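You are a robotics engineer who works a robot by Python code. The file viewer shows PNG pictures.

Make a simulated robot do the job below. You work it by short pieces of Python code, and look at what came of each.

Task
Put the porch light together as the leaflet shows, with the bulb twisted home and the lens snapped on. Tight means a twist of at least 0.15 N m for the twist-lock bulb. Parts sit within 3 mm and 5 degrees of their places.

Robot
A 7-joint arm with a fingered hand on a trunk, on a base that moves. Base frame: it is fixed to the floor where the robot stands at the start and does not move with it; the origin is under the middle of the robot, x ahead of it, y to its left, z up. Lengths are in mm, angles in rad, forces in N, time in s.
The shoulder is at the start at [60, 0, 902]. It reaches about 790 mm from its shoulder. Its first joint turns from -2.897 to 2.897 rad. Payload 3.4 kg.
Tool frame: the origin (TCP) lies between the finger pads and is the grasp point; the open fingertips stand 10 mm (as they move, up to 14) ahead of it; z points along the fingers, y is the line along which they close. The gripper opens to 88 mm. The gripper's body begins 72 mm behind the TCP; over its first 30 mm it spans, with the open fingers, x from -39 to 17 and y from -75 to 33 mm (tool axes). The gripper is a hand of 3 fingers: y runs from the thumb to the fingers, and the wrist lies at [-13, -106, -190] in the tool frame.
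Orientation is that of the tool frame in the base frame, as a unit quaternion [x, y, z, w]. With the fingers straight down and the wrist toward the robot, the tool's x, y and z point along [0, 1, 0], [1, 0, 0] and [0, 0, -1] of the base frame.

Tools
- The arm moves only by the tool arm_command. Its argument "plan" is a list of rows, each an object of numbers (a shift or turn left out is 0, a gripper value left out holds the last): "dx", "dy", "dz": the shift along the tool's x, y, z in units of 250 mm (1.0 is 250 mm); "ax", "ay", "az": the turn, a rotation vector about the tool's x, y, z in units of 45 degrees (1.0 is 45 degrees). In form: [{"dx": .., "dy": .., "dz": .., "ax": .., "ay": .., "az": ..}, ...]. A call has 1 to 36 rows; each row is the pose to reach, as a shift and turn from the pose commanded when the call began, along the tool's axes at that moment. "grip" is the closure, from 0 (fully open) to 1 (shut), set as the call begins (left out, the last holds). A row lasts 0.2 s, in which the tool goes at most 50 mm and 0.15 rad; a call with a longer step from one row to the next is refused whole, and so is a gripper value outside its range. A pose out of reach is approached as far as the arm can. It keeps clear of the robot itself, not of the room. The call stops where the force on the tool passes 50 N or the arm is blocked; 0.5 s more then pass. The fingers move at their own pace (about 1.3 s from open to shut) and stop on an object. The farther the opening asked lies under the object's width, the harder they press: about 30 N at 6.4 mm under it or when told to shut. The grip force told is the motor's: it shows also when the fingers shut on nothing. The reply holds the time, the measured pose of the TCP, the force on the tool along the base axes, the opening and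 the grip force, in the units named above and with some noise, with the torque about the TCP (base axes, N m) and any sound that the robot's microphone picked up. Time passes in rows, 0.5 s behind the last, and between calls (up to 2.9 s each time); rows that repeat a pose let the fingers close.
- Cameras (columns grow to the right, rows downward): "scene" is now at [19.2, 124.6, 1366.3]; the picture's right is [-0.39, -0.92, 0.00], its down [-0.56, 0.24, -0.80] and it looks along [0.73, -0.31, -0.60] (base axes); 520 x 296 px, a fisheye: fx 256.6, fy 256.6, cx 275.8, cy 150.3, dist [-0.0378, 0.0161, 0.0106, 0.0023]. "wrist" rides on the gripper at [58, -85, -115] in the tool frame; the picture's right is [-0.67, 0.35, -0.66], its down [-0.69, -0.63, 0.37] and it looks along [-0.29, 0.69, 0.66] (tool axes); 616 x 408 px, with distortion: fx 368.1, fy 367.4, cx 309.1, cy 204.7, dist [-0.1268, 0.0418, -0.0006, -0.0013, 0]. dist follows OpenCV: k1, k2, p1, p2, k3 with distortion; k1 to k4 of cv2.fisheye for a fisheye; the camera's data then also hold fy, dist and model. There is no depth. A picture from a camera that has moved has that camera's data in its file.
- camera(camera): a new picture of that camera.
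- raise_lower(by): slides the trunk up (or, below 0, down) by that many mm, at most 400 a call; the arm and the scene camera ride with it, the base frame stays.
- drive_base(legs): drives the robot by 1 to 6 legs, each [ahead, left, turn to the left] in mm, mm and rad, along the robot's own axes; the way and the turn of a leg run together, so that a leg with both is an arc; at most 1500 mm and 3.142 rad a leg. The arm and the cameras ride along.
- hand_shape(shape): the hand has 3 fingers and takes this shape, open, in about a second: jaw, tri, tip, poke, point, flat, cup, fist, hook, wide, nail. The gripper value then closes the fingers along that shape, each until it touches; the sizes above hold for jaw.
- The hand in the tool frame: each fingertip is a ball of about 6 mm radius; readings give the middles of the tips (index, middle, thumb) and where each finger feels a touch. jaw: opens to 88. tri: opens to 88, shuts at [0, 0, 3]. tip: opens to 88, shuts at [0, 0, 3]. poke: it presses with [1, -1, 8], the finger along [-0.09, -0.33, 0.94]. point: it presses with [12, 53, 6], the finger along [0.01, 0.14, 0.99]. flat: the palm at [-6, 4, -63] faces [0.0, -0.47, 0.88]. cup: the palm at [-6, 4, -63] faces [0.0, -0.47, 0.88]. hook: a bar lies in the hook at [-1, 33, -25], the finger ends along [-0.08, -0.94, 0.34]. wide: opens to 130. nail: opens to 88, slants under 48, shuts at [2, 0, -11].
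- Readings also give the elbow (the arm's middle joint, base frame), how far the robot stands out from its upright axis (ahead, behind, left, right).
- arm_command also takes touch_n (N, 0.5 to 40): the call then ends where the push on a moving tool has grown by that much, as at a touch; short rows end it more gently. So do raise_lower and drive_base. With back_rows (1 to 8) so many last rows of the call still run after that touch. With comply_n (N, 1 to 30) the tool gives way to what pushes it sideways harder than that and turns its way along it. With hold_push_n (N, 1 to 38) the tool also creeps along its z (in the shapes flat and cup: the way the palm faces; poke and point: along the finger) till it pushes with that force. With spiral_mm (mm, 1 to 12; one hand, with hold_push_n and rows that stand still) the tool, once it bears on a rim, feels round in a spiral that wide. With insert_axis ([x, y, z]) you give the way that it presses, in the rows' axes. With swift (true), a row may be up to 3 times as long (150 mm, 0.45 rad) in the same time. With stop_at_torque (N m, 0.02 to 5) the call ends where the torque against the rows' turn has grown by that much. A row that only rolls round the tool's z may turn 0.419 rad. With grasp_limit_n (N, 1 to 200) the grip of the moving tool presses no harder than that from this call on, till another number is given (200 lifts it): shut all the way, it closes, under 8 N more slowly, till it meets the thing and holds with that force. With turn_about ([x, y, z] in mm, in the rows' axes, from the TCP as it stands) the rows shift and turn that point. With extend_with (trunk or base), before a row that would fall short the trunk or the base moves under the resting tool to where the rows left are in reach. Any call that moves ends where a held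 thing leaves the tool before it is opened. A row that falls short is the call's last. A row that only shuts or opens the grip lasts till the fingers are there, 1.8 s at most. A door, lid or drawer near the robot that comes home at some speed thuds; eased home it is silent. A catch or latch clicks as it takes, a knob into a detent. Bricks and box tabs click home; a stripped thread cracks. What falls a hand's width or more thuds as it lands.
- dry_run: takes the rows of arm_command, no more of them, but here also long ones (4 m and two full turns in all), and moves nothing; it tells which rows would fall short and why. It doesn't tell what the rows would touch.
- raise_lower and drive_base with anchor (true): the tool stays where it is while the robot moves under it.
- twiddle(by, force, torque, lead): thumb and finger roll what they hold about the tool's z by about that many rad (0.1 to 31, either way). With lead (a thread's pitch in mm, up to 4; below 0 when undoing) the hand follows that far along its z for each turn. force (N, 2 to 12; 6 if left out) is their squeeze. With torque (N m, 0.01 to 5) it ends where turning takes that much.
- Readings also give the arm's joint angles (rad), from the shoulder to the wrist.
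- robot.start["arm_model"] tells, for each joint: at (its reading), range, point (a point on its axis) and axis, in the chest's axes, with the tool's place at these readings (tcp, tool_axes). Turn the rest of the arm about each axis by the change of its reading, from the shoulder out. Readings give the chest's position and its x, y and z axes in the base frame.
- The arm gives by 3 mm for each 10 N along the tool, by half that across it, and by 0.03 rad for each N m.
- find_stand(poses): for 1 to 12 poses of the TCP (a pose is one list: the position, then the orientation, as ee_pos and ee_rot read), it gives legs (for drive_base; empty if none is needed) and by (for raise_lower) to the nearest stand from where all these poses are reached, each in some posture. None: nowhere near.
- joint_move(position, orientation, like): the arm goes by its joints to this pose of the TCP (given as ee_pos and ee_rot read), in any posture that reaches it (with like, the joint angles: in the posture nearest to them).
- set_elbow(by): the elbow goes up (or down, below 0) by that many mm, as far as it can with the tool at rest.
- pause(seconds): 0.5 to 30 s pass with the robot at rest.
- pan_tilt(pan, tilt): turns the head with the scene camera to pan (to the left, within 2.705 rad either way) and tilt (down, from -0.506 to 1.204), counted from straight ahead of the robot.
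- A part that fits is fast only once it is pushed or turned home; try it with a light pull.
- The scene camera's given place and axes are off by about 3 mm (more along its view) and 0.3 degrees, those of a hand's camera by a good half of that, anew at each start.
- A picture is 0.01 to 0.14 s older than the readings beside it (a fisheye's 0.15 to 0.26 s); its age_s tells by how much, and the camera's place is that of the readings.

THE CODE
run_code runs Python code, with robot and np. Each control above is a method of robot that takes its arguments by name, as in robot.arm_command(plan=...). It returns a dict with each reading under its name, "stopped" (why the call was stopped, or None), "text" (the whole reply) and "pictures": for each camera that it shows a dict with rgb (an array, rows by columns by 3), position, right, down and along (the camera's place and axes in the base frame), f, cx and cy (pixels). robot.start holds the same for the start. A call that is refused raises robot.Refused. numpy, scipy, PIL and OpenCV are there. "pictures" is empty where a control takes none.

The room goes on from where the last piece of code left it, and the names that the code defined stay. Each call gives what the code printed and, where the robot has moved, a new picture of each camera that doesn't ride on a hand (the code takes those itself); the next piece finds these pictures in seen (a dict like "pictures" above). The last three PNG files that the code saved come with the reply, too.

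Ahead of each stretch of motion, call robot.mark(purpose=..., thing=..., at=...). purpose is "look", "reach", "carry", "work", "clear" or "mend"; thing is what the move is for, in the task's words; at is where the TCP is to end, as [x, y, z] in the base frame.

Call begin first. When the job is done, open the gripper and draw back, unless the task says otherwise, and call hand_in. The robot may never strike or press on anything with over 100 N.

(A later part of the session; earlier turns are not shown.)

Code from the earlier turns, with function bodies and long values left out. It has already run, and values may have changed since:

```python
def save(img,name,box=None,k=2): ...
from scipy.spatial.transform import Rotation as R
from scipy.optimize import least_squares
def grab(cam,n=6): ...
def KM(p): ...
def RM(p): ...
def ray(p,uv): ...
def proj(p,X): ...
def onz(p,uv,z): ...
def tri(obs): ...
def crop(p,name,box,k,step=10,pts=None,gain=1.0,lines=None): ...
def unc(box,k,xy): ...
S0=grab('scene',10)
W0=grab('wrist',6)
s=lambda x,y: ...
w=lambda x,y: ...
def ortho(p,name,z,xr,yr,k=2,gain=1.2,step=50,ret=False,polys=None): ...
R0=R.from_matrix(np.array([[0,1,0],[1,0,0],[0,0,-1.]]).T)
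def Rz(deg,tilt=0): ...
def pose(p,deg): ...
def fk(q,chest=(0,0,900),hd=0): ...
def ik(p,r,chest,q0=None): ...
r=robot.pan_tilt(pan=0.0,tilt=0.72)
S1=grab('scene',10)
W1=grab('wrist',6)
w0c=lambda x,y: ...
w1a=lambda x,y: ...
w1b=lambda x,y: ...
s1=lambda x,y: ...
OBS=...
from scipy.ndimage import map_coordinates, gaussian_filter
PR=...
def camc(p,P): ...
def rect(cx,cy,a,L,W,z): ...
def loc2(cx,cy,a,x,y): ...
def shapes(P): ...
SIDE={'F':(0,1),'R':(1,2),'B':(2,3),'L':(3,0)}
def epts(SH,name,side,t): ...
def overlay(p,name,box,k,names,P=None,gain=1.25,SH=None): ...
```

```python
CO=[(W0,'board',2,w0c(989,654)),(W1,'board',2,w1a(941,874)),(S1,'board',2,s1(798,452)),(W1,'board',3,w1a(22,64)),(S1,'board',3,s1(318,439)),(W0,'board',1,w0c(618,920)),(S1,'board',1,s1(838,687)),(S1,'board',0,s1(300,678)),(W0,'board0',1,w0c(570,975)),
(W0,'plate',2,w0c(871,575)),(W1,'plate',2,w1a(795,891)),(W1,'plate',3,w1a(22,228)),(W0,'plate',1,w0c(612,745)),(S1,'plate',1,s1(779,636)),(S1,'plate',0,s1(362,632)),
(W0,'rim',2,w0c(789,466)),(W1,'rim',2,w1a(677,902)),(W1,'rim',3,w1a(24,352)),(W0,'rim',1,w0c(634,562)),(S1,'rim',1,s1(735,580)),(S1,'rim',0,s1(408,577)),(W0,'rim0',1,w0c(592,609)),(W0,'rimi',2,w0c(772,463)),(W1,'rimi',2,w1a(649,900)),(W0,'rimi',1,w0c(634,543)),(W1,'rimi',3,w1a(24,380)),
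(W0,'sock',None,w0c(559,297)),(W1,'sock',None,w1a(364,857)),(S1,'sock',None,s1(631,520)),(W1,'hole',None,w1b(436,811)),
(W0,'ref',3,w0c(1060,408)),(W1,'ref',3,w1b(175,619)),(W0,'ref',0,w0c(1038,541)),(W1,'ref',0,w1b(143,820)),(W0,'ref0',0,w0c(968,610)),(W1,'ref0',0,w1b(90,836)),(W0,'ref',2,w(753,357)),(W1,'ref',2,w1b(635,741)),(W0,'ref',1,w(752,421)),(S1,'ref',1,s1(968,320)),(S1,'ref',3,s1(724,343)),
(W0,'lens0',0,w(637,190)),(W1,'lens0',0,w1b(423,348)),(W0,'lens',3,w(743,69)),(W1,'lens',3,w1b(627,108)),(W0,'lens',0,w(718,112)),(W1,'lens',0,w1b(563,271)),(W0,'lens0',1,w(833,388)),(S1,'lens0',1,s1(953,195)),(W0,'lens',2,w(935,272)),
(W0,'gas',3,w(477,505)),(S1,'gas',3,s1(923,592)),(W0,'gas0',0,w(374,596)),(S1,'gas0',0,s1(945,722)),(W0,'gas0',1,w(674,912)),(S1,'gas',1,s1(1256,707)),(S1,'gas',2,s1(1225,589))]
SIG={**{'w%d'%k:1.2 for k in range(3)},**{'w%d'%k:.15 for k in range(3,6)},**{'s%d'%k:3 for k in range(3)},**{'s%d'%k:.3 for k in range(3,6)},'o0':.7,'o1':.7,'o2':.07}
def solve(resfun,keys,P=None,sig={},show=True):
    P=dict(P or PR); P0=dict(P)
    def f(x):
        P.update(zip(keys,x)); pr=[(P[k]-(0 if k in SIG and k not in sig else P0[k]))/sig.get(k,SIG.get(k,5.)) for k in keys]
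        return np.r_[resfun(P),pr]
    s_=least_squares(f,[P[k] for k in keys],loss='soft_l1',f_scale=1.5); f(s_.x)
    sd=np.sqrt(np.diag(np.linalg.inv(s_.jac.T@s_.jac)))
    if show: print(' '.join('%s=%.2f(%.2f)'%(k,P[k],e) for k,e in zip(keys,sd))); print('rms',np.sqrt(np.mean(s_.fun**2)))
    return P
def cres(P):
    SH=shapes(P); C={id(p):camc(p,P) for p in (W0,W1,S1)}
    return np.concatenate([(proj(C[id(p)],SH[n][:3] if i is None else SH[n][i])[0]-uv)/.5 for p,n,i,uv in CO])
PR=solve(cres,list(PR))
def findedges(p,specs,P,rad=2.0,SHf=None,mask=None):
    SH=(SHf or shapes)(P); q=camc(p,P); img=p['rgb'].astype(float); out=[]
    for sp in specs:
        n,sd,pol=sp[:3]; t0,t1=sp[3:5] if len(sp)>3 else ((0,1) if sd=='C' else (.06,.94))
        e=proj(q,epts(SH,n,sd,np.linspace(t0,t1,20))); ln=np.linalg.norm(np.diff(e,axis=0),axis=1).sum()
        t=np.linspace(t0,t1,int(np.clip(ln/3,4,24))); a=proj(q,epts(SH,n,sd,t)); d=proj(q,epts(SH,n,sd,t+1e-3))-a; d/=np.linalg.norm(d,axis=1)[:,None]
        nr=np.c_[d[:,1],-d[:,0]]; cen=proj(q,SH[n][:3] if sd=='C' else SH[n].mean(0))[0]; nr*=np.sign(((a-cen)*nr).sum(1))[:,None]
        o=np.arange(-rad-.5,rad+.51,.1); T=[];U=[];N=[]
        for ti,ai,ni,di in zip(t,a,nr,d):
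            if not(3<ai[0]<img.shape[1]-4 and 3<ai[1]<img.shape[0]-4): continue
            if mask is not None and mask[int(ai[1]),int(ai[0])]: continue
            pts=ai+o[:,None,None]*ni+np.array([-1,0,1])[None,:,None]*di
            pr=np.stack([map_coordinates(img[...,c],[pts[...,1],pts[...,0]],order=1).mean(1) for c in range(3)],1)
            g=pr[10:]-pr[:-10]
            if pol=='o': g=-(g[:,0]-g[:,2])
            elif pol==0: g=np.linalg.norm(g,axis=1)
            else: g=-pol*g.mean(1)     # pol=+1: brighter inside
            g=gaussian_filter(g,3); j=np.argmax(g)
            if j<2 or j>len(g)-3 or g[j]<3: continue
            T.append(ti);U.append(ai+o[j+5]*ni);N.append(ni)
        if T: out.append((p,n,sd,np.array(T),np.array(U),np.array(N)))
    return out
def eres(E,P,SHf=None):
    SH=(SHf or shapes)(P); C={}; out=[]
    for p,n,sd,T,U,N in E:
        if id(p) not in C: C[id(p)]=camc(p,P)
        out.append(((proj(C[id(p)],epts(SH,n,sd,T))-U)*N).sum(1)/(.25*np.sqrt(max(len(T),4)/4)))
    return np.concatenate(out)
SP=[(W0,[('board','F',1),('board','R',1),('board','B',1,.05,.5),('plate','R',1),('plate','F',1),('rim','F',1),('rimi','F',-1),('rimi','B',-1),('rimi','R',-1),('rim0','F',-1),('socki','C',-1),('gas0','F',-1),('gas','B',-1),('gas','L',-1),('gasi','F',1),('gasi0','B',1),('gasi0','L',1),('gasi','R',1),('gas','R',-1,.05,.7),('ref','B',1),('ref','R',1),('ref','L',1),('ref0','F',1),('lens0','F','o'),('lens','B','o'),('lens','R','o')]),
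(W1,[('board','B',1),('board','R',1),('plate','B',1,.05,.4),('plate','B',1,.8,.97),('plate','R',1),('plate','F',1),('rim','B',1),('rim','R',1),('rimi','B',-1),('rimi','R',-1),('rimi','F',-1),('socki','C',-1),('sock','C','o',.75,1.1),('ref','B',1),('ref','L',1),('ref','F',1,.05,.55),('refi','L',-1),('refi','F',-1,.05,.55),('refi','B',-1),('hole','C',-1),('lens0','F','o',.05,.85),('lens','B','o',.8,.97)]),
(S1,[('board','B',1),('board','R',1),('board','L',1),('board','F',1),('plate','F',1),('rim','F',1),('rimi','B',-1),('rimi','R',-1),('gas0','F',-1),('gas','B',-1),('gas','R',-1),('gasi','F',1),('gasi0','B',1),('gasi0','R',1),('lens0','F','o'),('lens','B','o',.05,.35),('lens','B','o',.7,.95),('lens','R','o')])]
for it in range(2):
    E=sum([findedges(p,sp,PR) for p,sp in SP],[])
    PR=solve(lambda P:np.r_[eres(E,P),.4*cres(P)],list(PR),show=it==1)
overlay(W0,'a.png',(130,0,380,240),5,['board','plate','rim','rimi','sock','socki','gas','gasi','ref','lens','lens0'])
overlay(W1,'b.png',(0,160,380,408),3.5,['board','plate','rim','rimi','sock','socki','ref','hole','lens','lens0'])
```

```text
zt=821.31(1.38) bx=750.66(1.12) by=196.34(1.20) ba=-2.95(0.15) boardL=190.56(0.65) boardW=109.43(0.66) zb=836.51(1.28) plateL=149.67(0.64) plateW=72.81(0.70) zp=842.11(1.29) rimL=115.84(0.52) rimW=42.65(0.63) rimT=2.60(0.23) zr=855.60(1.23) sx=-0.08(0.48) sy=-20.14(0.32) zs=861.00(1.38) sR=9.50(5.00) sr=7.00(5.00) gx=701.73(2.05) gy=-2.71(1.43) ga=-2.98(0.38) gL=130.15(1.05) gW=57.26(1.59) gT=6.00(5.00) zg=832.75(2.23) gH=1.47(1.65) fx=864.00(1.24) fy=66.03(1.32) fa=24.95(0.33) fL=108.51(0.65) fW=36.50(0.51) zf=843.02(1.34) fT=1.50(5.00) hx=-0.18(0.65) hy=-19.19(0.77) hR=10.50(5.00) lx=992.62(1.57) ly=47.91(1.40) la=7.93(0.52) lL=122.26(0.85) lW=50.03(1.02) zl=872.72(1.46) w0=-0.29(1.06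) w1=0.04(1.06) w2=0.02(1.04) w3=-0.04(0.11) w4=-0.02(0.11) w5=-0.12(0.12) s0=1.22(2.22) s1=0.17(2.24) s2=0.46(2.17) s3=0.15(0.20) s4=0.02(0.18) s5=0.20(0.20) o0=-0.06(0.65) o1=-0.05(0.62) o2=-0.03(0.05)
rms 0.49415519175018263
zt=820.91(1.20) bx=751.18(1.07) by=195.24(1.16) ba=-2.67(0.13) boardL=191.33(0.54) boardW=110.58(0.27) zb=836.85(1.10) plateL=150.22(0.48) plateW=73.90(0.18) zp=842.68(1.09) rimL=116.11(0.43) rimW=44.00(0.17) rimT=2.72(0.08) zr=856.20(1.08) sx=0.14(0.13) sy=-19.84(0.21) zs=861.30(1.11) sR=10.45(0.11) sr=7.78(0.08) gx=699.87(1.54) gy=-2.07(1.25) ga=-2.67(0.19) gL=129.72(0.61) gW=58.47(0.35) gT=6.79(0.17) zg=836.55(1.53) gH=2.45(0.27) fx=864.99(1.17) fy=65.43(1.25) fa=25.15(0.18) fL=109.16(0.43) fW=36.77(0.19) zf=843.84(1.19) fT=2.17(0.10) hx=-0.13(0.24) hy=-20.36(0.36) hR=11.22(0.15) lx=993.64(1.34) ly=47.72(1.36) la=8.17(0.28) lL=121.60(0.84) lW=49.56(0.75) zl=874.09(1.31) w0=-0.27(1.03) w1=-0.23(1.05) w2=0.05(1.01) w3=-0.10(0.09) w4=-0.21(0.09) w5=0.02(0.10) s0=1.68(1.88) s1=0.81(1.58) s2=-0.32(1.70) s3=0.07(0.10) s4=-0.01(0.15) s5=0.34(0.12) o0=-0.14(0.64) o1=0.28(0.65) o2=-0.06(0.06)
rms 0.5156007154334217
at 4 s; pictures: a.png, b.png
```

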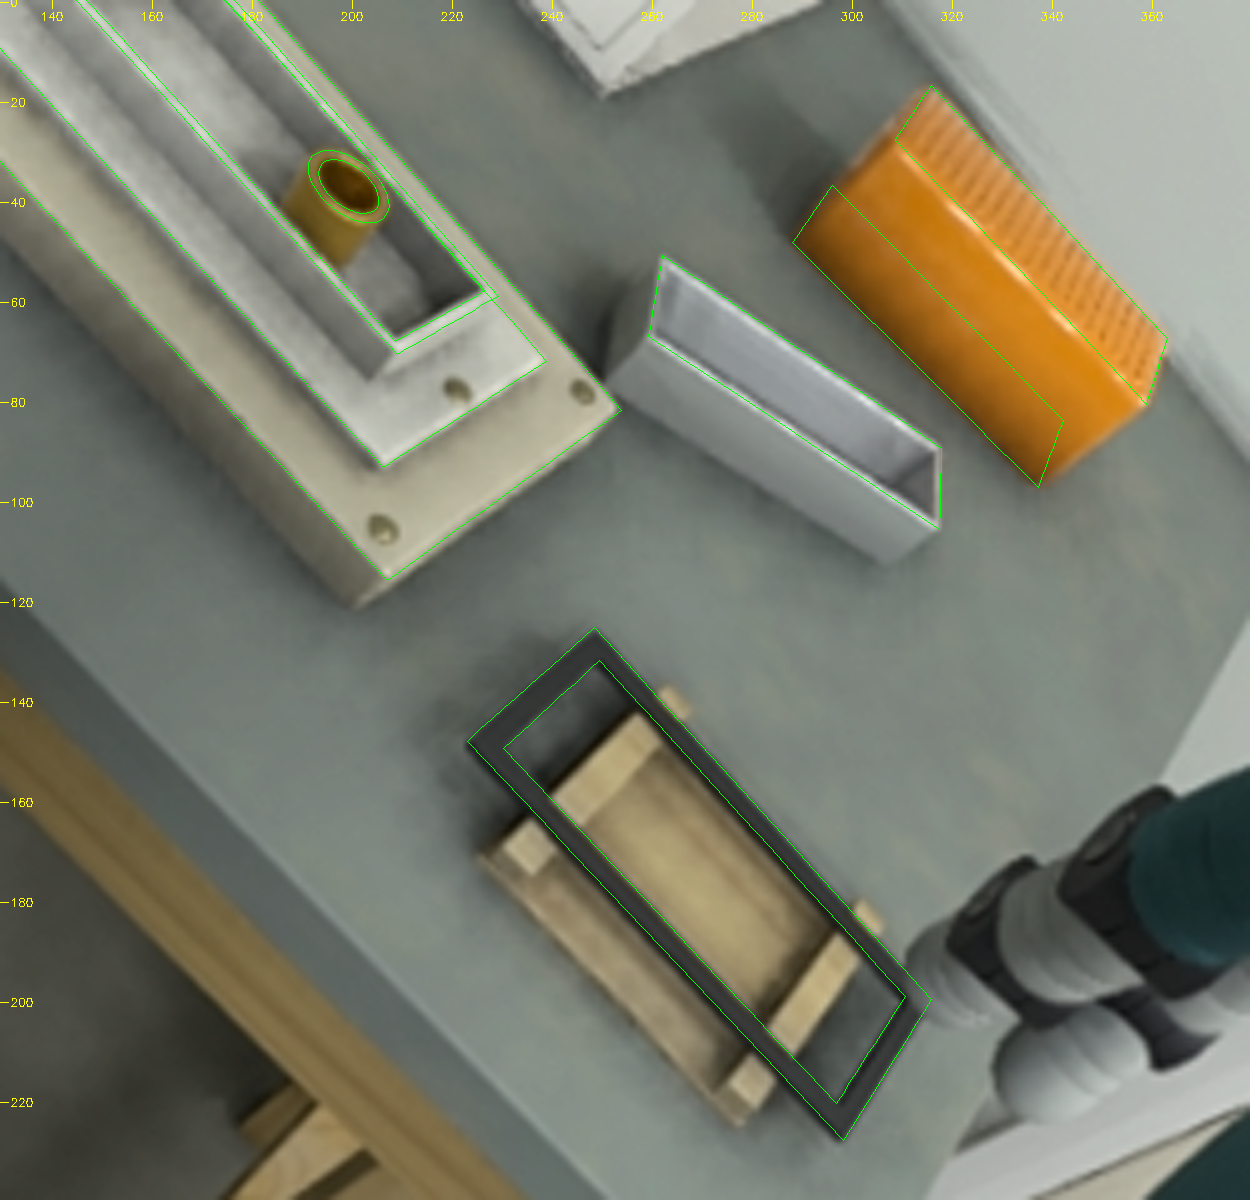

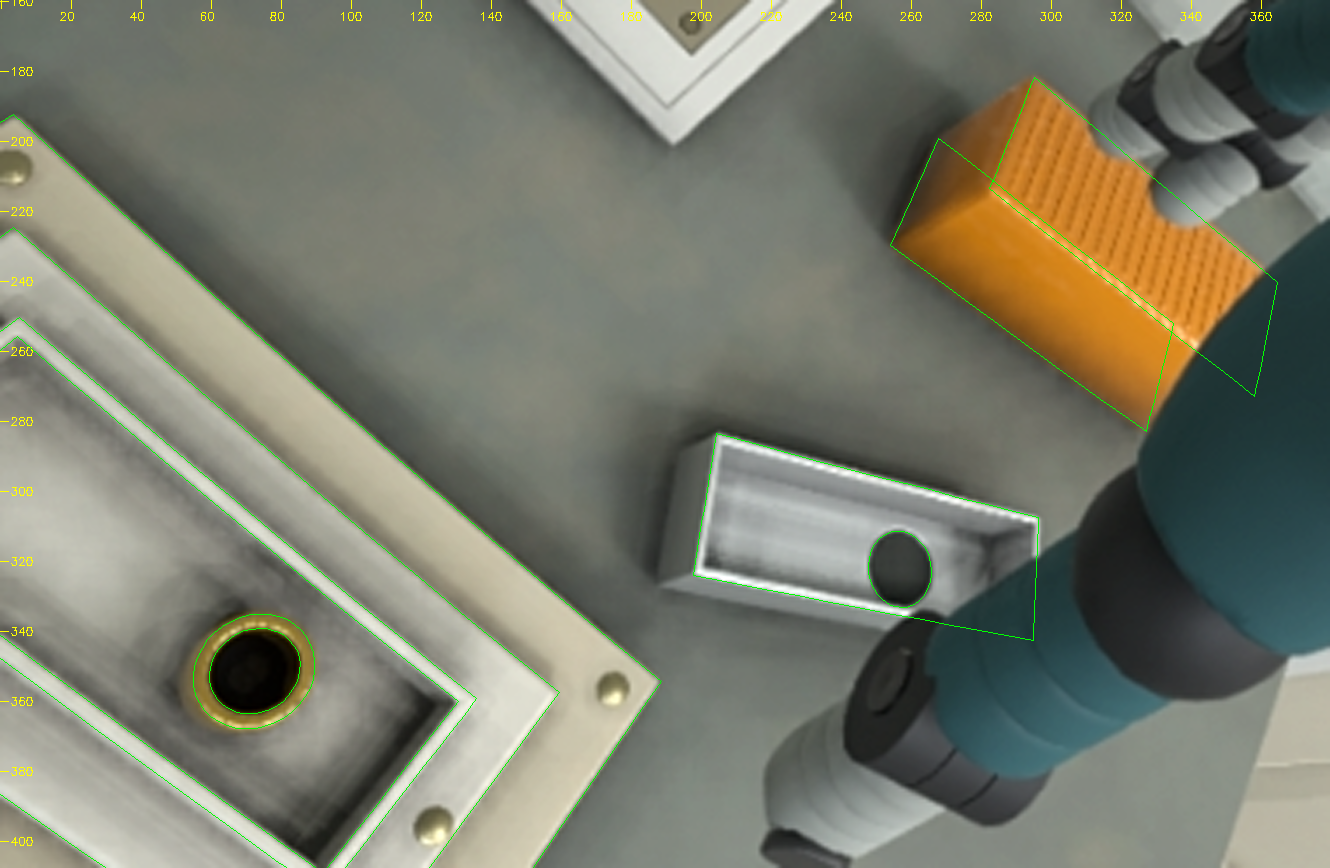

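```python
from scipy.spatial.transform import Slerp
from scipy.interpolate import PchipInterpolator
ST={'r':r}
def cur():
    r=ST['r']; return np.array(r['ee_pos'],float),R.from_quat(r['ee_rot'])
def brief(r):
    t=r['text'].split('\n'); skip=('elbow','trunk','robot x','stands','chest','head','shape')
    print(' | '.join(x for x in t if not x.startswith(skip)))
def torows(poses,base=None):
    p0,r0=base or cur(); rows=[]
    for p,q in poses:
        d=r0.inv().apply(np.array(p)-p0)/250; a=(r0.inv()*q).as_rotvec()/(np.pi/4)
        rows.append(dict(dx=float(d[0]),dy=float(d[1]),dz=float(d[2]),ax=float(a[0]),ay=float(a[1]),az=float(a[2])))
    return rows
def path(wps,step=35.,astep=.11,rnd=25.,ease=True,start=None):
    p0,r0=start or cur(); Ps=np.array([p0]+[w_[0] for w_ in wps],float); Rs=R.concatenate([r0]+[w_[1] for w_ in wps])
    seg=np.maximum(np.linalg.norm(np.diff(Ps,axis=0),axis=1)/step,(Rs[:-1].inv()*Rs[1:]).magnitude()/astep)+1e-6
    u=np.r_[0,np.cumsum(seg)]; rv=(Rs*r0.inv()).as_rotvec(); D=np.c_[Ps,rv]
    lin=lambda t:np.stack([np.interp(t,u,D[:,k]) for k in range(6)],-1)
    n=int(np.ceil(u[-1]))+(2 if ease and u[-1]>1.5 else 0); n=max(n,1)
    v=np.ones(n)
    if ease and u[-1]>1.5: v[0]=.45; v[-1]=.25; v[-2]=.6
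    t=np.cumsum(v)/v.sum()*u[-1]; out=[]
    for ti in t:
        h=min(rnd/step,ti,u[-1]-ti); x=lin(np.linspace(ti-h,ti+h,21)).mean(0); out.append((x[:3],R.from_rotvec(x[3:])*r0))
    return out
def cmd(poses,**kw):
    r=robot.arm_command(plan=torows(poses),**kw); ST['r']=r; brief(r)
    if r['stopped']: print('STOPPED',r['stopped'])
    return r
def go(wps,step=35.,astep=.11,rnd=25.,ease=True,**kw): return cmd(path(wps,step,astep,rnd,ease),**kw)
def ypr():
    p,q=cur(); return p,(q*R0.inv()).as_euler('xyz',degrees=True)
gw=lambda mm:float(np.clip(1-mm/88,0,1))
tg=np.array([700,-2,885.])
robot.mark(purpose='reach',thing='gasket',at=[700,-2,839])
r=go([(tg+[0,0,35],Rz(-2.7)),(tg,Rz(-2.7))],grip=gw(72))
W2=grab('wrist',6); W2['tcp']=cur(); print(ypr())
overlay(W2,'a.png',(0,0,616,408),2.2,['gas','gasi','board','ref'])
```

```text
time_s: 6.8 | ee_pos: [700.0, -1.8, 885.5] | ee_rot: [0.724, 0.689, 0.002, 0.001] | force: [-0.1, -0.1, -0.6] | ft_torque: [0.05, -0.03, 0.02] | grip_width: 71.5 | finger_force: 0.0 | fingertips: [[4.5, 41.2, 2.9], [-8.9, 42.0, 3.1], [0.1, -42.1, 3.4]] | joint angles: [0.054, -0.367, -0.454, 2.279, 0.22, 0.623, -0.625] | joints allow a turn about the tool's z of: [3.142, -2.443]
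(array([700. ,  -1.8, 885.5]), array([ 0.087, -0.241, -2.838]))
at 7 s; pictures: scene, a.png
```

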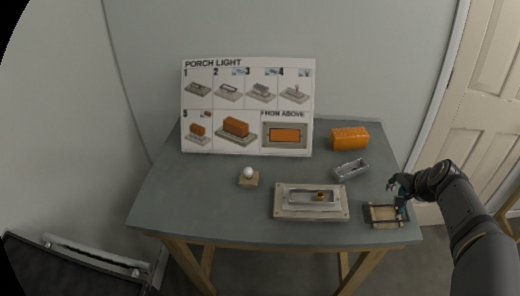

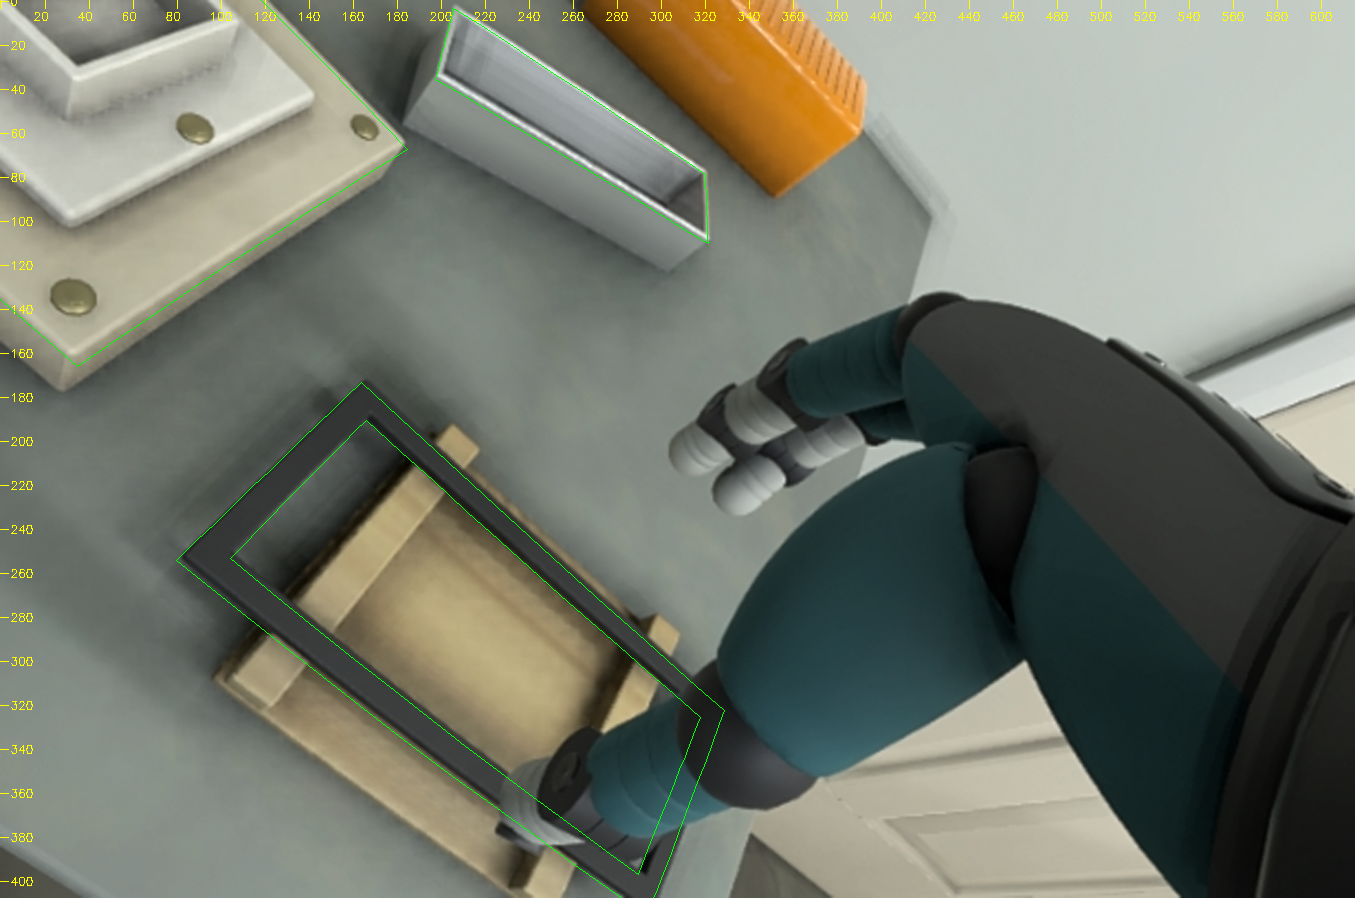

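```python
W2['tips']=np.array(r['fingertips'])
SP.append((W2,[('board','F',1),('board','R',1),('board','B',1,.05,.2),('plate','R',1),('rim','R',1),('rimi','F',-1),('rimi','R',-1),('rim0','F',-1),('gas0','F',-1,.03,.55),('gas','B',-1,.25,.97),('gas','L',-1),('gasi','F',1,.03,.5),('gasi0','B',1,.25,.97),('gasi0','L',1),('ref','B',1),('ref','R',1),('ref','L',1),('ref0','F',1),('refi','F',-1),('lens0','F','o'),('lens','R','o')]))
for it in range(2):
    E=sum([findedges(p,sp,PR,rad=2.5) for p,sp in SP],[])
    PR=solve(lambda P:np.r_[eres(E,P),.4*cres(P)],list(PR),show=it==1)
def ballc(q,c,rad):
    d=c-q['position']; D=np.linalg.norm(d); d=d/D; a=np.cross(d,[0,0,1.]); a/=np.linalg.norm(a); b=np.cross(d,a); t=np.linspace(0,2*np.pi,40)
    return c-d*rad*rad/D+rad*np.sqrt(1-(rad/D)**2)*(np.cos(t)[:,None]*a+np.sin(t)[:,None]*b)
q=camc(W2,PR); p0,r0=W2['tcp']
print(r0.inv().apply(W2['position']-p0))
crop(W2,'a.png',(290,170,380,250),10,lines=[proj(q,ballc(q,p0+r0.apply(t),6)) for t in W2['tips']],gain=1.2)
overlay(W2,'b.png',(60,160,340,408),4,['gas','gasi','gas0','gasi0'],gain=1.7)
```

```text
zt=823.25(0.98) bx=751.20(1.06) by=194.17(1.10) ba=-2.65(0.06) boardL=190.94(0.37) boardW=110.61(0.19) zb=838.26(0.97) plateL=149.90(0.37) plateW=73.69(0.10) zp=843.91(0.97) rimL=115.38(0.38) rimW=43.79(0.14) rimT=2.65(0.08) zr=857.38(0.97) sx=0.05(0.12) sy=-19.58(0.20) zs=862.76(1.01) sR=10.41(0.11) sr=7.76(0.07) gx=699.91(1.11) gy=-2.21(1.08) ga=-2.63(0.10) gL=129.10(0.30) gW=58.77(0.19) gT=6.50(0.08) zg=838.83(1.07) gH=2.73(0.17) fx=864.30(1.09) fy=65.06(1.15) fa=25.26(0.11) fL=109.16(0.19) fW=36.74(0.15) zf=845.99(0.98) fT=2.29(0.10) hx=-0.16(0.22) hy=-20.46(0.26) hR=11.17(0.14) lx=992.47(1.17) ly=47.18(1.27) la=8.36(0.22) lL=121.50(0.78) lW=48.66(0.65) zl=876.62(1.09) w0=-0.35(1.02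) w1=-0.13(1.03) w2=-0.21(0.99) w3=-0.06(0.06) w4=-0.41(0.07) w5=0.09(0.03) s0=1.59(1.82) s1=1.41(1.50) s2=0.78(1.39) s3=-0.03(0.10) s4=-0.11(0.15) s5=0.44(0.07) o0=0.97(0.38) o1=0.69(0.61) o2=-0.04(0.04)
rms 0.575297432641726
[  56.309  -85.093 -116.874]
at 7 s; pictures: a.png, b.png
```

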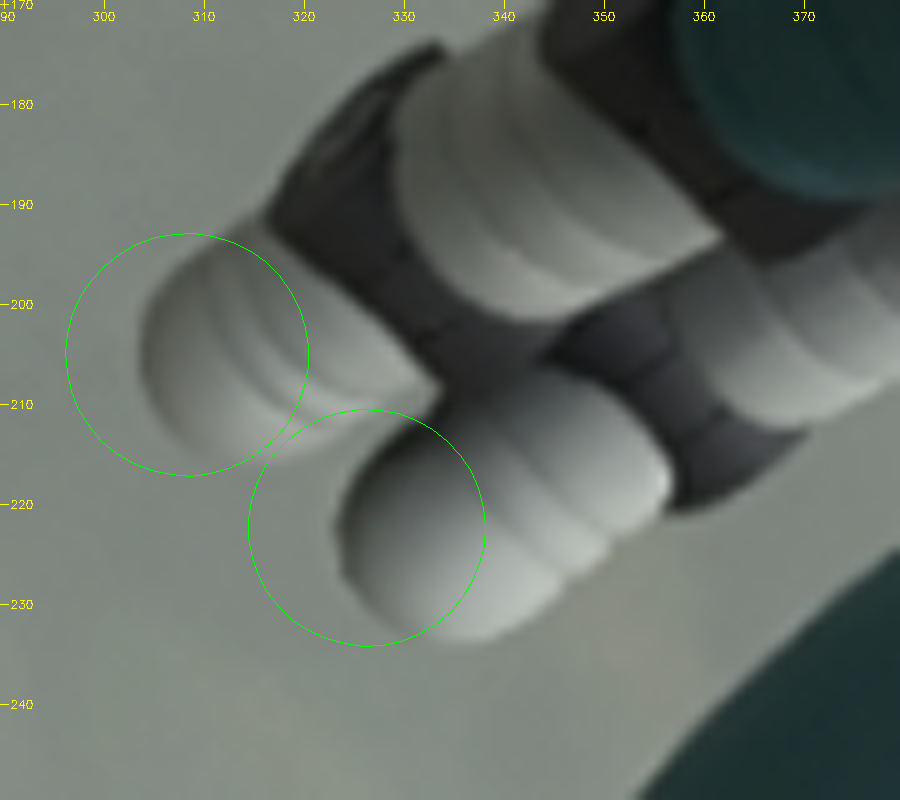

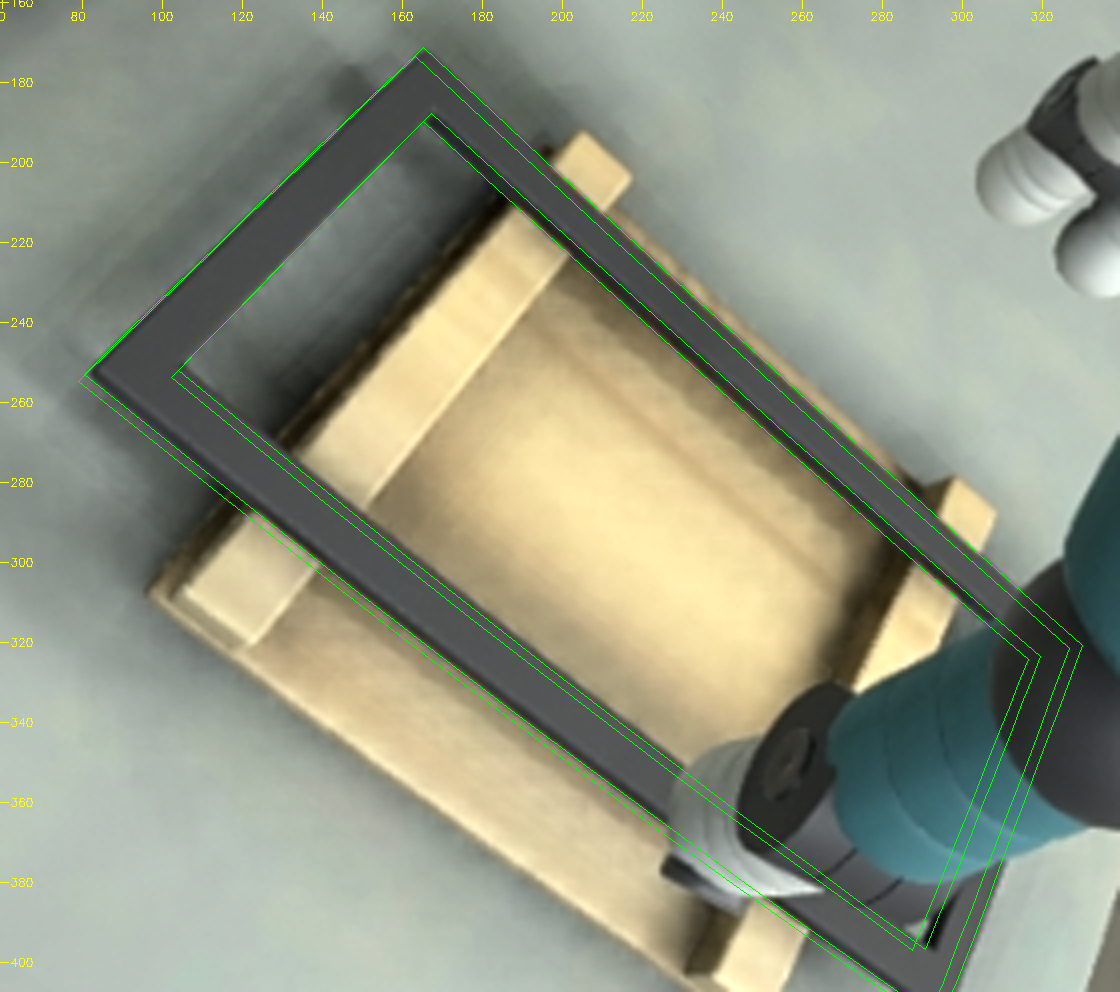

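```python
for i in range(3):
    c=robot.camera(camera='wrist'); p=c['pictures']['wrist']; print(p['position'],p['along'],p['age_s'])
print(c['text'], c.keys())
print(r.keys()); print(r['ee_pos'],r['ee_rot'])
def rel(p,pos,rot):
    q=R.from_quat(rot); return q.inv().apply(p['position']-pos), (RM(p)@q.as_matrix())
print(rel(W0,robot.start['ee_pos'],robot.start['ee_rot']))
print(rel(W1,[792.7,145,1035.],[0.708, 0.707, 0.0, 0.001]))
print(rel(W2,r['ee_pos'],r['ee_rot']))
print(fk(r['joint angles'] if 'joint angles' in r else r['joint_angles'],np.array([327.3,130.3,900.6]))[0])
print(r['text'])
```

```text
[ 617.3   58.5 1002.1] [ 0.682 -0.317 -0.659] 0.034
[ 617.3   58.5 1002.1] [ 0.682 -0.317 -0.659] 0.034
[ 617.3   58.5 1002.1] [ 0.682 -0.317 -0.659] 0.034
taken dict_keys(['stopped', 'text', 'taken', 'pictures'])
dict_keys(['stopped', 'text', 'time_s', 'ee_pos', 'ee_rot', 'force', 'ft_torque', 'grip_width', 'finger_force', 'shape', 'fingertips', 'joint angles', 'elbow', "joints allow a turn about the tool's z of", 'trunk travel left (down, up)', 'robot x, y, heading', 'stands out', 'chest position', 'chest axes', 'head pan, tilt', 'pictures'])
[700.0, -1.8, 885.5] [0.724, 0.689, 0.002, 0.001]
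(array([  57.537,  -86.337, -115.504]), array([[-0.671,  0.35 , -0.654],
       [-0.685, -0.63 ,  0.366],
       [-0.284,  0.693,  0.662]]))
(array([  58.315,  -86.12 , -115.504]), array([[-0.669,  0.35 , -0.656],
       [-0.686, -0.63 ,  0.364],
       [-0.286,  0.694,  0.661]]))
(array([  56.309,  -85.093, -116.874]), array([[-0.67 ,  0.35 , -0.655],
       [-0.686, -0.629,  0.365],
       [-0.284,  0.694,  0.662]]))
[702.451  -1.735 884.132]
time_s: 6.8
ee_pos: [700.0, -1.8, 885.5]
ee_rot: [0.724, 0.689, 0.002, 0.001]
force: [-0.1, -0.1, -0.6]
ft_torque: [0.05, -0.03, 0.02]
grip_width: 71.5
finger_force: 0.0
shape: jaw
fingertips: [[4.5, 41.2, 2.9], [-8.9, 42.0, 3.1], [0.1, -42.1, 3.4]]
joint angles: [0.054, -0.367, -0.454, 2.279, 0.22, 0.623, -0.625]
elbow: [323.1, 117.9, 1155.3]
joints allow a turn about the tool's z of: [3.142, -2.443]
trunk travel left (down, up): [-375.0, 215.0]
robot x, y, heading: [326.7, 130.3, -0.001]
stands out: [436.0, 260.0, 251.0, 251.0]
chest position: [327.2, 130.1, 900.6]
chest axes: [[1.0, -0.0027, 0.0007], [0.0027, 1.0, -0.0004], [-0.0007, 0.0004, 1.0]]
head pan, tilt: [0.0, 0.721]
at 7 s; pictures: none, as the robot has not moved
```

```python
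MOUNT=np.array([58,-85.6,-115.2]); MR=rel(W2,r['ee_pos'],r['ee_rot'])[1]*.34+rel(W1,[792.7,145,1035.],[0.708,0.707,0.0,0.001])[1]*.33+rel(W0,robot.start['ee_pos'],robot.start['ee_rot'])[1]*.33
u_,_,v_=np.linalg.svd(MR); MR=u_@v_
NI=[0]
def tie(p,pos,rot):
    p['given']=p.get('given',p['position'].copy()); q=R.from_quat(rot); q2=R.from_matrix(RM(p).T@MR)
    qm=R.concatenate([q,q2]).mean(); p['tcp']=(np.array(pos,float),qm); p['position']=np.array(pos)+qm.apply(MOUNT)
    p['right'],p['down'],p['along']=MR@qm.as_matrix().T
    p['id']='i%d_'%NI[0]; NI[0]+=1
    for k in range(6): PR[p['id']+str(k)]=0.; SIG[p['id']+str(k)]=.4 if k<3 else .05
tie(W0,robot.start['ee_pos'],robot.start['ee_rot']); tie(W1,[792.7,145,1035.1],[0.708,0.707,0.0,0.001]); tie(W2,r['ee_pos'],r['ee_rot'])
_camc=camc
def camc(p,P,noise=True):
    q=_camc(p,P)
    if noise and 'id' in p and p['id']+'0' in P:
        d=[P[p['id']+str(k)] for k in range(6)]; Q=R.from_rotvec(np.radians(d[3:])).as_matrix(); c=p['tcp'][0]
        q['position']=Q@(q['position']-c)+c+d[:3]; q['right'],q['down'],q['along']=RM(q)@Q.T
    return q
def snap(n=5):
    p=grab('wrist',n); r=ST['r']; tie(p,r['ee_pos'],r['ee_rot']); p['tips']=np.array(r['fingertips']); print('given-tied',p['given']-p['position']); return p
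for it in range(2):
    E=sum([findedges(p,sp,PR,rad=3.5 if it else 5.5) for p,sp in SP],[]) if it else E
    PR=solve(lambda P:np.r_[eres(E,P),.4*cres(P)],list(PR),show=it==1)
q=camc(W2,PR,False); p0,r0=W2['tcp']
print(proj(q,p0+r0.apply(W2['tips'])))
crop(W2,'a.png',(290,170,380,250),10,lines=[proj(q,ballc(q,p0+r0.apply(t),6)) for t in W2['tips']],gain=1.2)
crop(W2,'b.png',(205,320,295,400),10,lines=[proj(q,ballc(q,p0+r0.apply(t),6)) for t in W2['tips']],gain=1.2)
```

```text
zt=821.65(1.12) bx=750.57(1.17) by=195.96(1.17) ba=-2.78(0.13) boardL=189.90(0.52) boardW=110.00(0.28) zb=838.15(1.08) plateL=150.84(0.49) plateW=73.67(0.19) zp=843.32(1.08) rimL=115.51(0.42) rimW=43.78(0.15) rimT=2.73(0.06) zr=857.50(1.06) sx=-0.01(0.13) sy=-19.85(0.21) zs=863.23(1.12) sR=10.35(0.11) sr=7.85(0.08) gx=701.00(1.20) gy=-1.06(1.20) ga=-2.93(0.14) gL=129.80(0.36) gW=58.36(0.21) gT=6.49(0.07) zg=835.64(1.13) gH=2.73(0.17) fx=863.83(1.27) fy=66.39(1.23) fa=25.02(0.17) fL=108.72(0.32) fW=36.64(0.17) zf=844.45(1.09) fT=2.16(0.10) hx=-0.22(0.22) hy=-20.04(0.28) hR=11.23(0.15) lx=991.63(1.49) ly=48.54(1.39) la=8.01(0.26) lL=121.32(0.84) lW=48.95(0.67) zl=874.93(1.18) w0=0.16(1.02) w1=-0.42(1.06) w2=-0.25(1.03) w3=0.01(0.09) w4=-0.13(0.09) w5=-0.11(0.10) s0=0.89(1.84) s1=1.21(1.57) s2=2.66(1.66) s3=0.05(0.11) s4=-0.09(0.15) s5=0.29(0.11) o0=-0.21(0.59) o1=0.73(0.74) o2=-0.01(0.05) i0_0=-0.07(0.38) i0_1=0.21(0.42) i0_2=0.23(0.38) i0_3=0.03(0.05) i0_4=-0.01(0.04) i0_5=-0.03(0.05) i1_0=-0.47(0.46) i1_1=0.30(0.42) i1_2=-0.21(0.37) i1_3=-0.03(0.05) i1_4=0.00(0.05) i1_5=0.05(0.06) i2_0=0.62(0.44) i2_1=-0.72(0.49) i2_2=0.03(0.32) i2_3=0.01(0.05) i2_4=0.00(0.04) i2_5=-0.03(0.04)
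rms 0.8398123232327995
[[313.759 205.37 ]
 [331.679 222.593]
 [240.437 364.361]]
at 7 s; pictures: a.png, b.png
```

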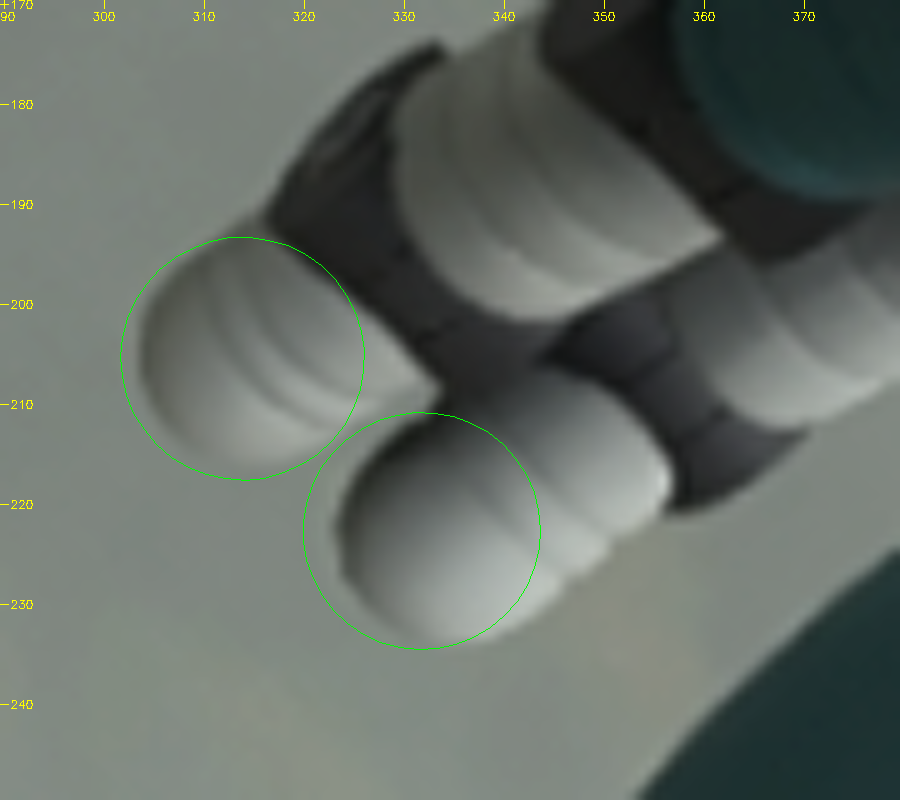

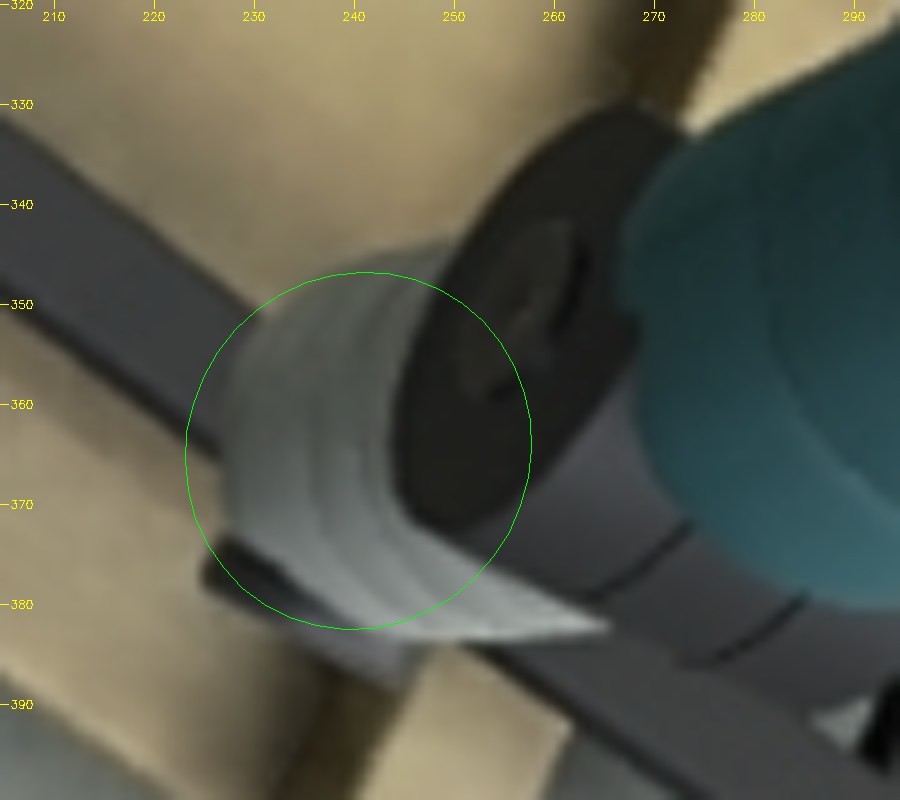

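```python
TIPUV=np.array([(315.3,203.8),(334.4,221.7),(243.8,363.5)])
def tres(P):
    p0,r0=W2['tcp']; return ((proj(camc(W2,P,False),p0+r0.apply(W2['tips']))-TIPUV)/1.5).ravel()
def fitall(keys=None,n=2,rad=2.):
    global PR,E
    for it in range(n):
        E=sum([findedges(p,sp,PR,rad=rad) for p,sp in SP],[])
        PR=solve(lambda P:np.r_[eres(E,P),.4*cres(P),tres(P)],keys or list(PR),show=it==n-1)
fitall(n=3)
for e in E:
    x=eres([e],PR)*(.25*np.sqrt(max(len(e[3]),4)/4))
    if np.abs(x).mean()>.35: print(e[0].get('id','S'),e[1],e[2],x.mean().round(2),x.std().round(2))
print(tres(PR)*1.5)
```

```text
zt=820.82(0.91) bx=750.19(0.74) by=196.88(0.66) ba=-2.91(0.12) boardL=189.70(0.51) boardW=110.07(0.27) zb=837.31(0.87) plateL=151.38(0.48) plateW=73.67(0.18) zp=842.51(0.87) rimL=115.81(0.42) rimW=43.70(0.15) rimT=2.69(0.06) zr=856.65(0.85) sx=0.18(0.12) sy=-20.03(0.20) zs=861.46(0.89) sR=10.39(0.11) sr=7.76(0.08) gx=700.28(0.73) gy=-0.43(0.70) ga=-2.97(0.14) gL=129.76(0.36) gW=58.34(0.21) gT=6.49(0.07) zg=834.82(0.93) gH=2.71(0.17) fx=863.25(0.83) fy=67.07(0.71) fa=24.94(0.16) fL=108.71(0.31) fW=36.65(0.17) zf=843.63(0.87) fT=2.16(0.09) hx=-0.09(0.22) hy=-20.00(0.28) hR=11.15(0.15) lx=991.02(1.11) ly=49.09(0.92) la=7.93(0.25) lL=121.22(0.83) lW=48.91(0.66) zl=874.09(0.97) w0=-0.71(0.42) w1=0.12(0.45) w2=-0.21(0.84) w3=-0.02(0.08) w4=-0.08(0.08) w5=-0.19(0.10) s0=-0.27(1.72) s1=1.47(1.39) s2=2.55(1.53) s3=0.09(0.11) s4=-0.12(0.15) s5=0.24(0.11) o0=-0.19(0.58) o1=0.51(0.66) o2=-0.00(0.05) i0_0=-0.06(0.38) i0_1=0.15(0.40) i0_2=0.09(0.36) i0_3=0.02(0.05) i0_4=-0.02(0.04) i0_5=-0.02(0.05) i1_0=-0.40(0.43) i1_1=0.30(0.41) i1_2=-0.15(0.36) i1_3=-0.01(0.05) i1_4=-0.02(0.05) i1_5=0.00(0.04) i2_0=0.49(0.40) i2_1=-0.58(0.45) i2_2=0.10(0.32) i2_3=-0.01(0.05) i2_4=0.02(0.04)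 i2_5=0.01(0.04)
rms 0.5019266255550511
i0_ board R -0.8 0.25
i0_ rim F -0.46 0.11
i0_ rim0 F 0.63 0.13
i1_ plate R 0.94 0.11
S rim F -0.53 0.44
i2_ plate R -0.53 0.07
i2_ rim0 F 0.75 0.0
[ 0.54   0.665 -0.657 -0.006 -0.419 -0.229]
at 7 s; pictures: none, as the robot has not moved
```

```python
robot.mark(purpose='reach',thing='gasket',at=[700.3,-0.5,837])
r=go([(np.array([700.3,-0.5,837.]),Rz(-2.9))],step=20); print(ypr())
W3=snap()
overlay(W3,'a.png',(0,60,420,408),3,['gas','gasi','gas0','gasi0'],gain=1.4)
```

```text
time_s: 8.4 | ee_pos: [699.4, -1.0, 836.6] | ee_rot: [0.724, 0.69, -0.001, -0.003] | force: [0.8, -0.6, 0.0] | ft_torque: [0.02, 0.0, -0.02] | grip_width: 71.5 | finger_force: 0.0 | fingertips: [[4.5, 41.2, 2.9], [-8.9, 42.0, 3.1], [0.1, -42.1, 3.4]] | joint angles: [-0.019, -0.297, -0.548, 2.381, 0.323, 0.468, -0.756] | joints allow a turn about the tool's z of: [2.967, -2.443]
(array([699.4,  -1. , 836.6]), array([ 0.154,  0.328, -2.754]))
given-tied [ 0.12  -0.139  0.065]
at 8 s; pictures: scene, a.png
```

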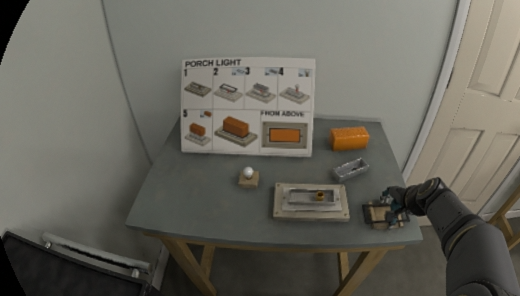

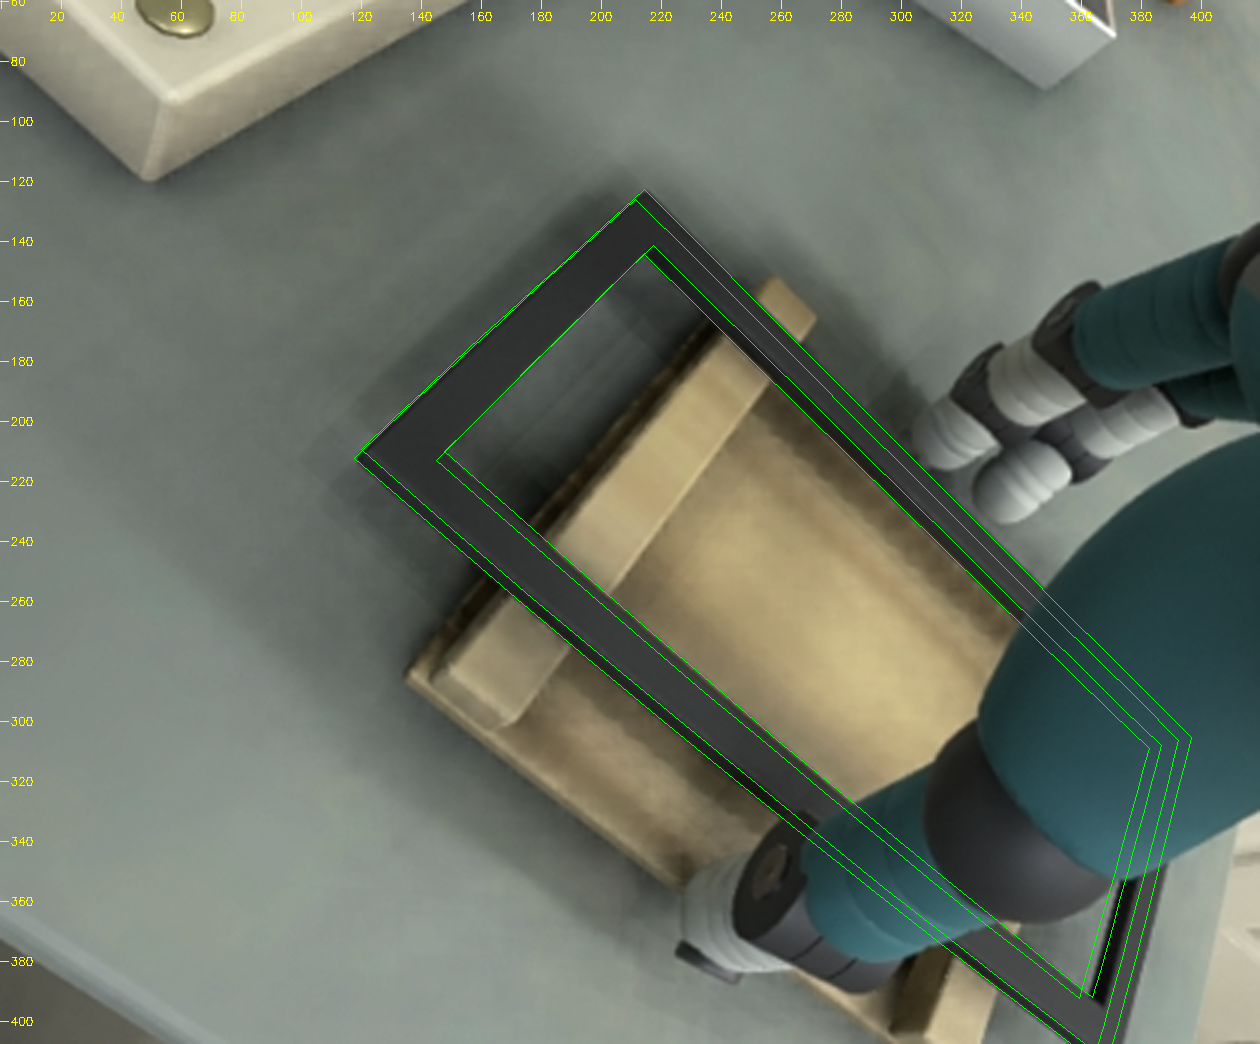

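```python
SP.append((W3,[('gas0','F',-1,.03,.42),('gas','B',-1,.5,.97),('gas','L',-1),('gasi','F',1,.03,.45),('gasi0','B',1,.45,.97),('gasi0','L',1),('gasi0','R',1,.08,.35),('gas','R',-1,.15,.4)]))
PR['gL']=131; PR['gy']=-1.1
fitall(n=2,rad=2.5)
overlay(W3,'a.png',(280,280,420,408),7,['gas','gasi','gas0','gasi0'],gain=1.6)
```

```text
zt=821.61(0.88) bx=749.59(0.78) by=196.61(0.60) ba=-2.91(0.12) boardL=189.45(0.49) boardW=109.80(0.26) zb=838.02(0.84) plateL=151.00(0.47) plateW=73.51(0.17) zp=843.20(0.84) rimL=115.57(0.41) rimW=43.61(0.14) rimT=2.68(0.06) zr=857.27(0.82) sx=0.14(0.12) sy=-19.97(0.20) zs=862.31(0.87) sR=10.37(0.11) sr=7.74(0.07) gx=699.49(0.65) gy=-0.20(0.59) ga=-2.98(0.13) gL=129.40(0.33) gW=57.85(0.17) gT=6.35(0.05) zg=836.09(0.87) gH=2.94(0.09) fx=862.35(0.81) fy=67.12(0.64) fa=24.91(0.16) fL=108.39(0.29) fW=36.60(0.17) zf=844.33(0.85) fT=2.17(0.09) hx=-0.07(0.22) hy=-19.99(0.27) hR=11.12(0.15) lx=989.76(1.05) ly=49.23(0.88) la=7.90(0.25) lL=120.85(0.82) lW=48.62(0.66) zl=874.90(0.95) w0=-0.77(0.41) w1=0.15(0.45) w2=-0.17(0.84) w3=-0.03(0.09) w4=-0.10(0.08) w5=-0.21(0.10) s0=0.22(1.74) s1=0.98(1.42) s2=2.57(1.48) s3=0.14(0.11) s4=-0.11(0.15) s5=0.25(0.11) o0=-0.07(0.53) o1=0.58(0.67) o2=0.01(0.05) i0_0=-0.02(0.37) i0_1=0.17(0.40) i0_2=0.37(0.41) i0_3=-0.01(0.04) i0_4=0.02(0.04) i0_5=-0.02(0.05) i1_0=-0.97(0.52) i1_1=0.05(0.34) i1_2=-0.09(0.35) i1_3=-0.03(0.05) i1_4=-0.00(0.05) i1_5=0.01(0.04) i2_0=0.20(0.30) i2_1=-0.49(0.29) i2_2=0.22(0.30) i2_3=0.01(0.05) i2_4=-0.01(0.04) i2_5=0.00(0.04) i3_0=0.40(0.32) i3_1=0.18(0.30) i3_2=-0.55(0.37) i3_3=0.03(0.05) i3_4=-0.02(0.05) i3_5=-0.01(0.05)
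rms 0.6289531222800049
at 8 s; pictures: a.png
```

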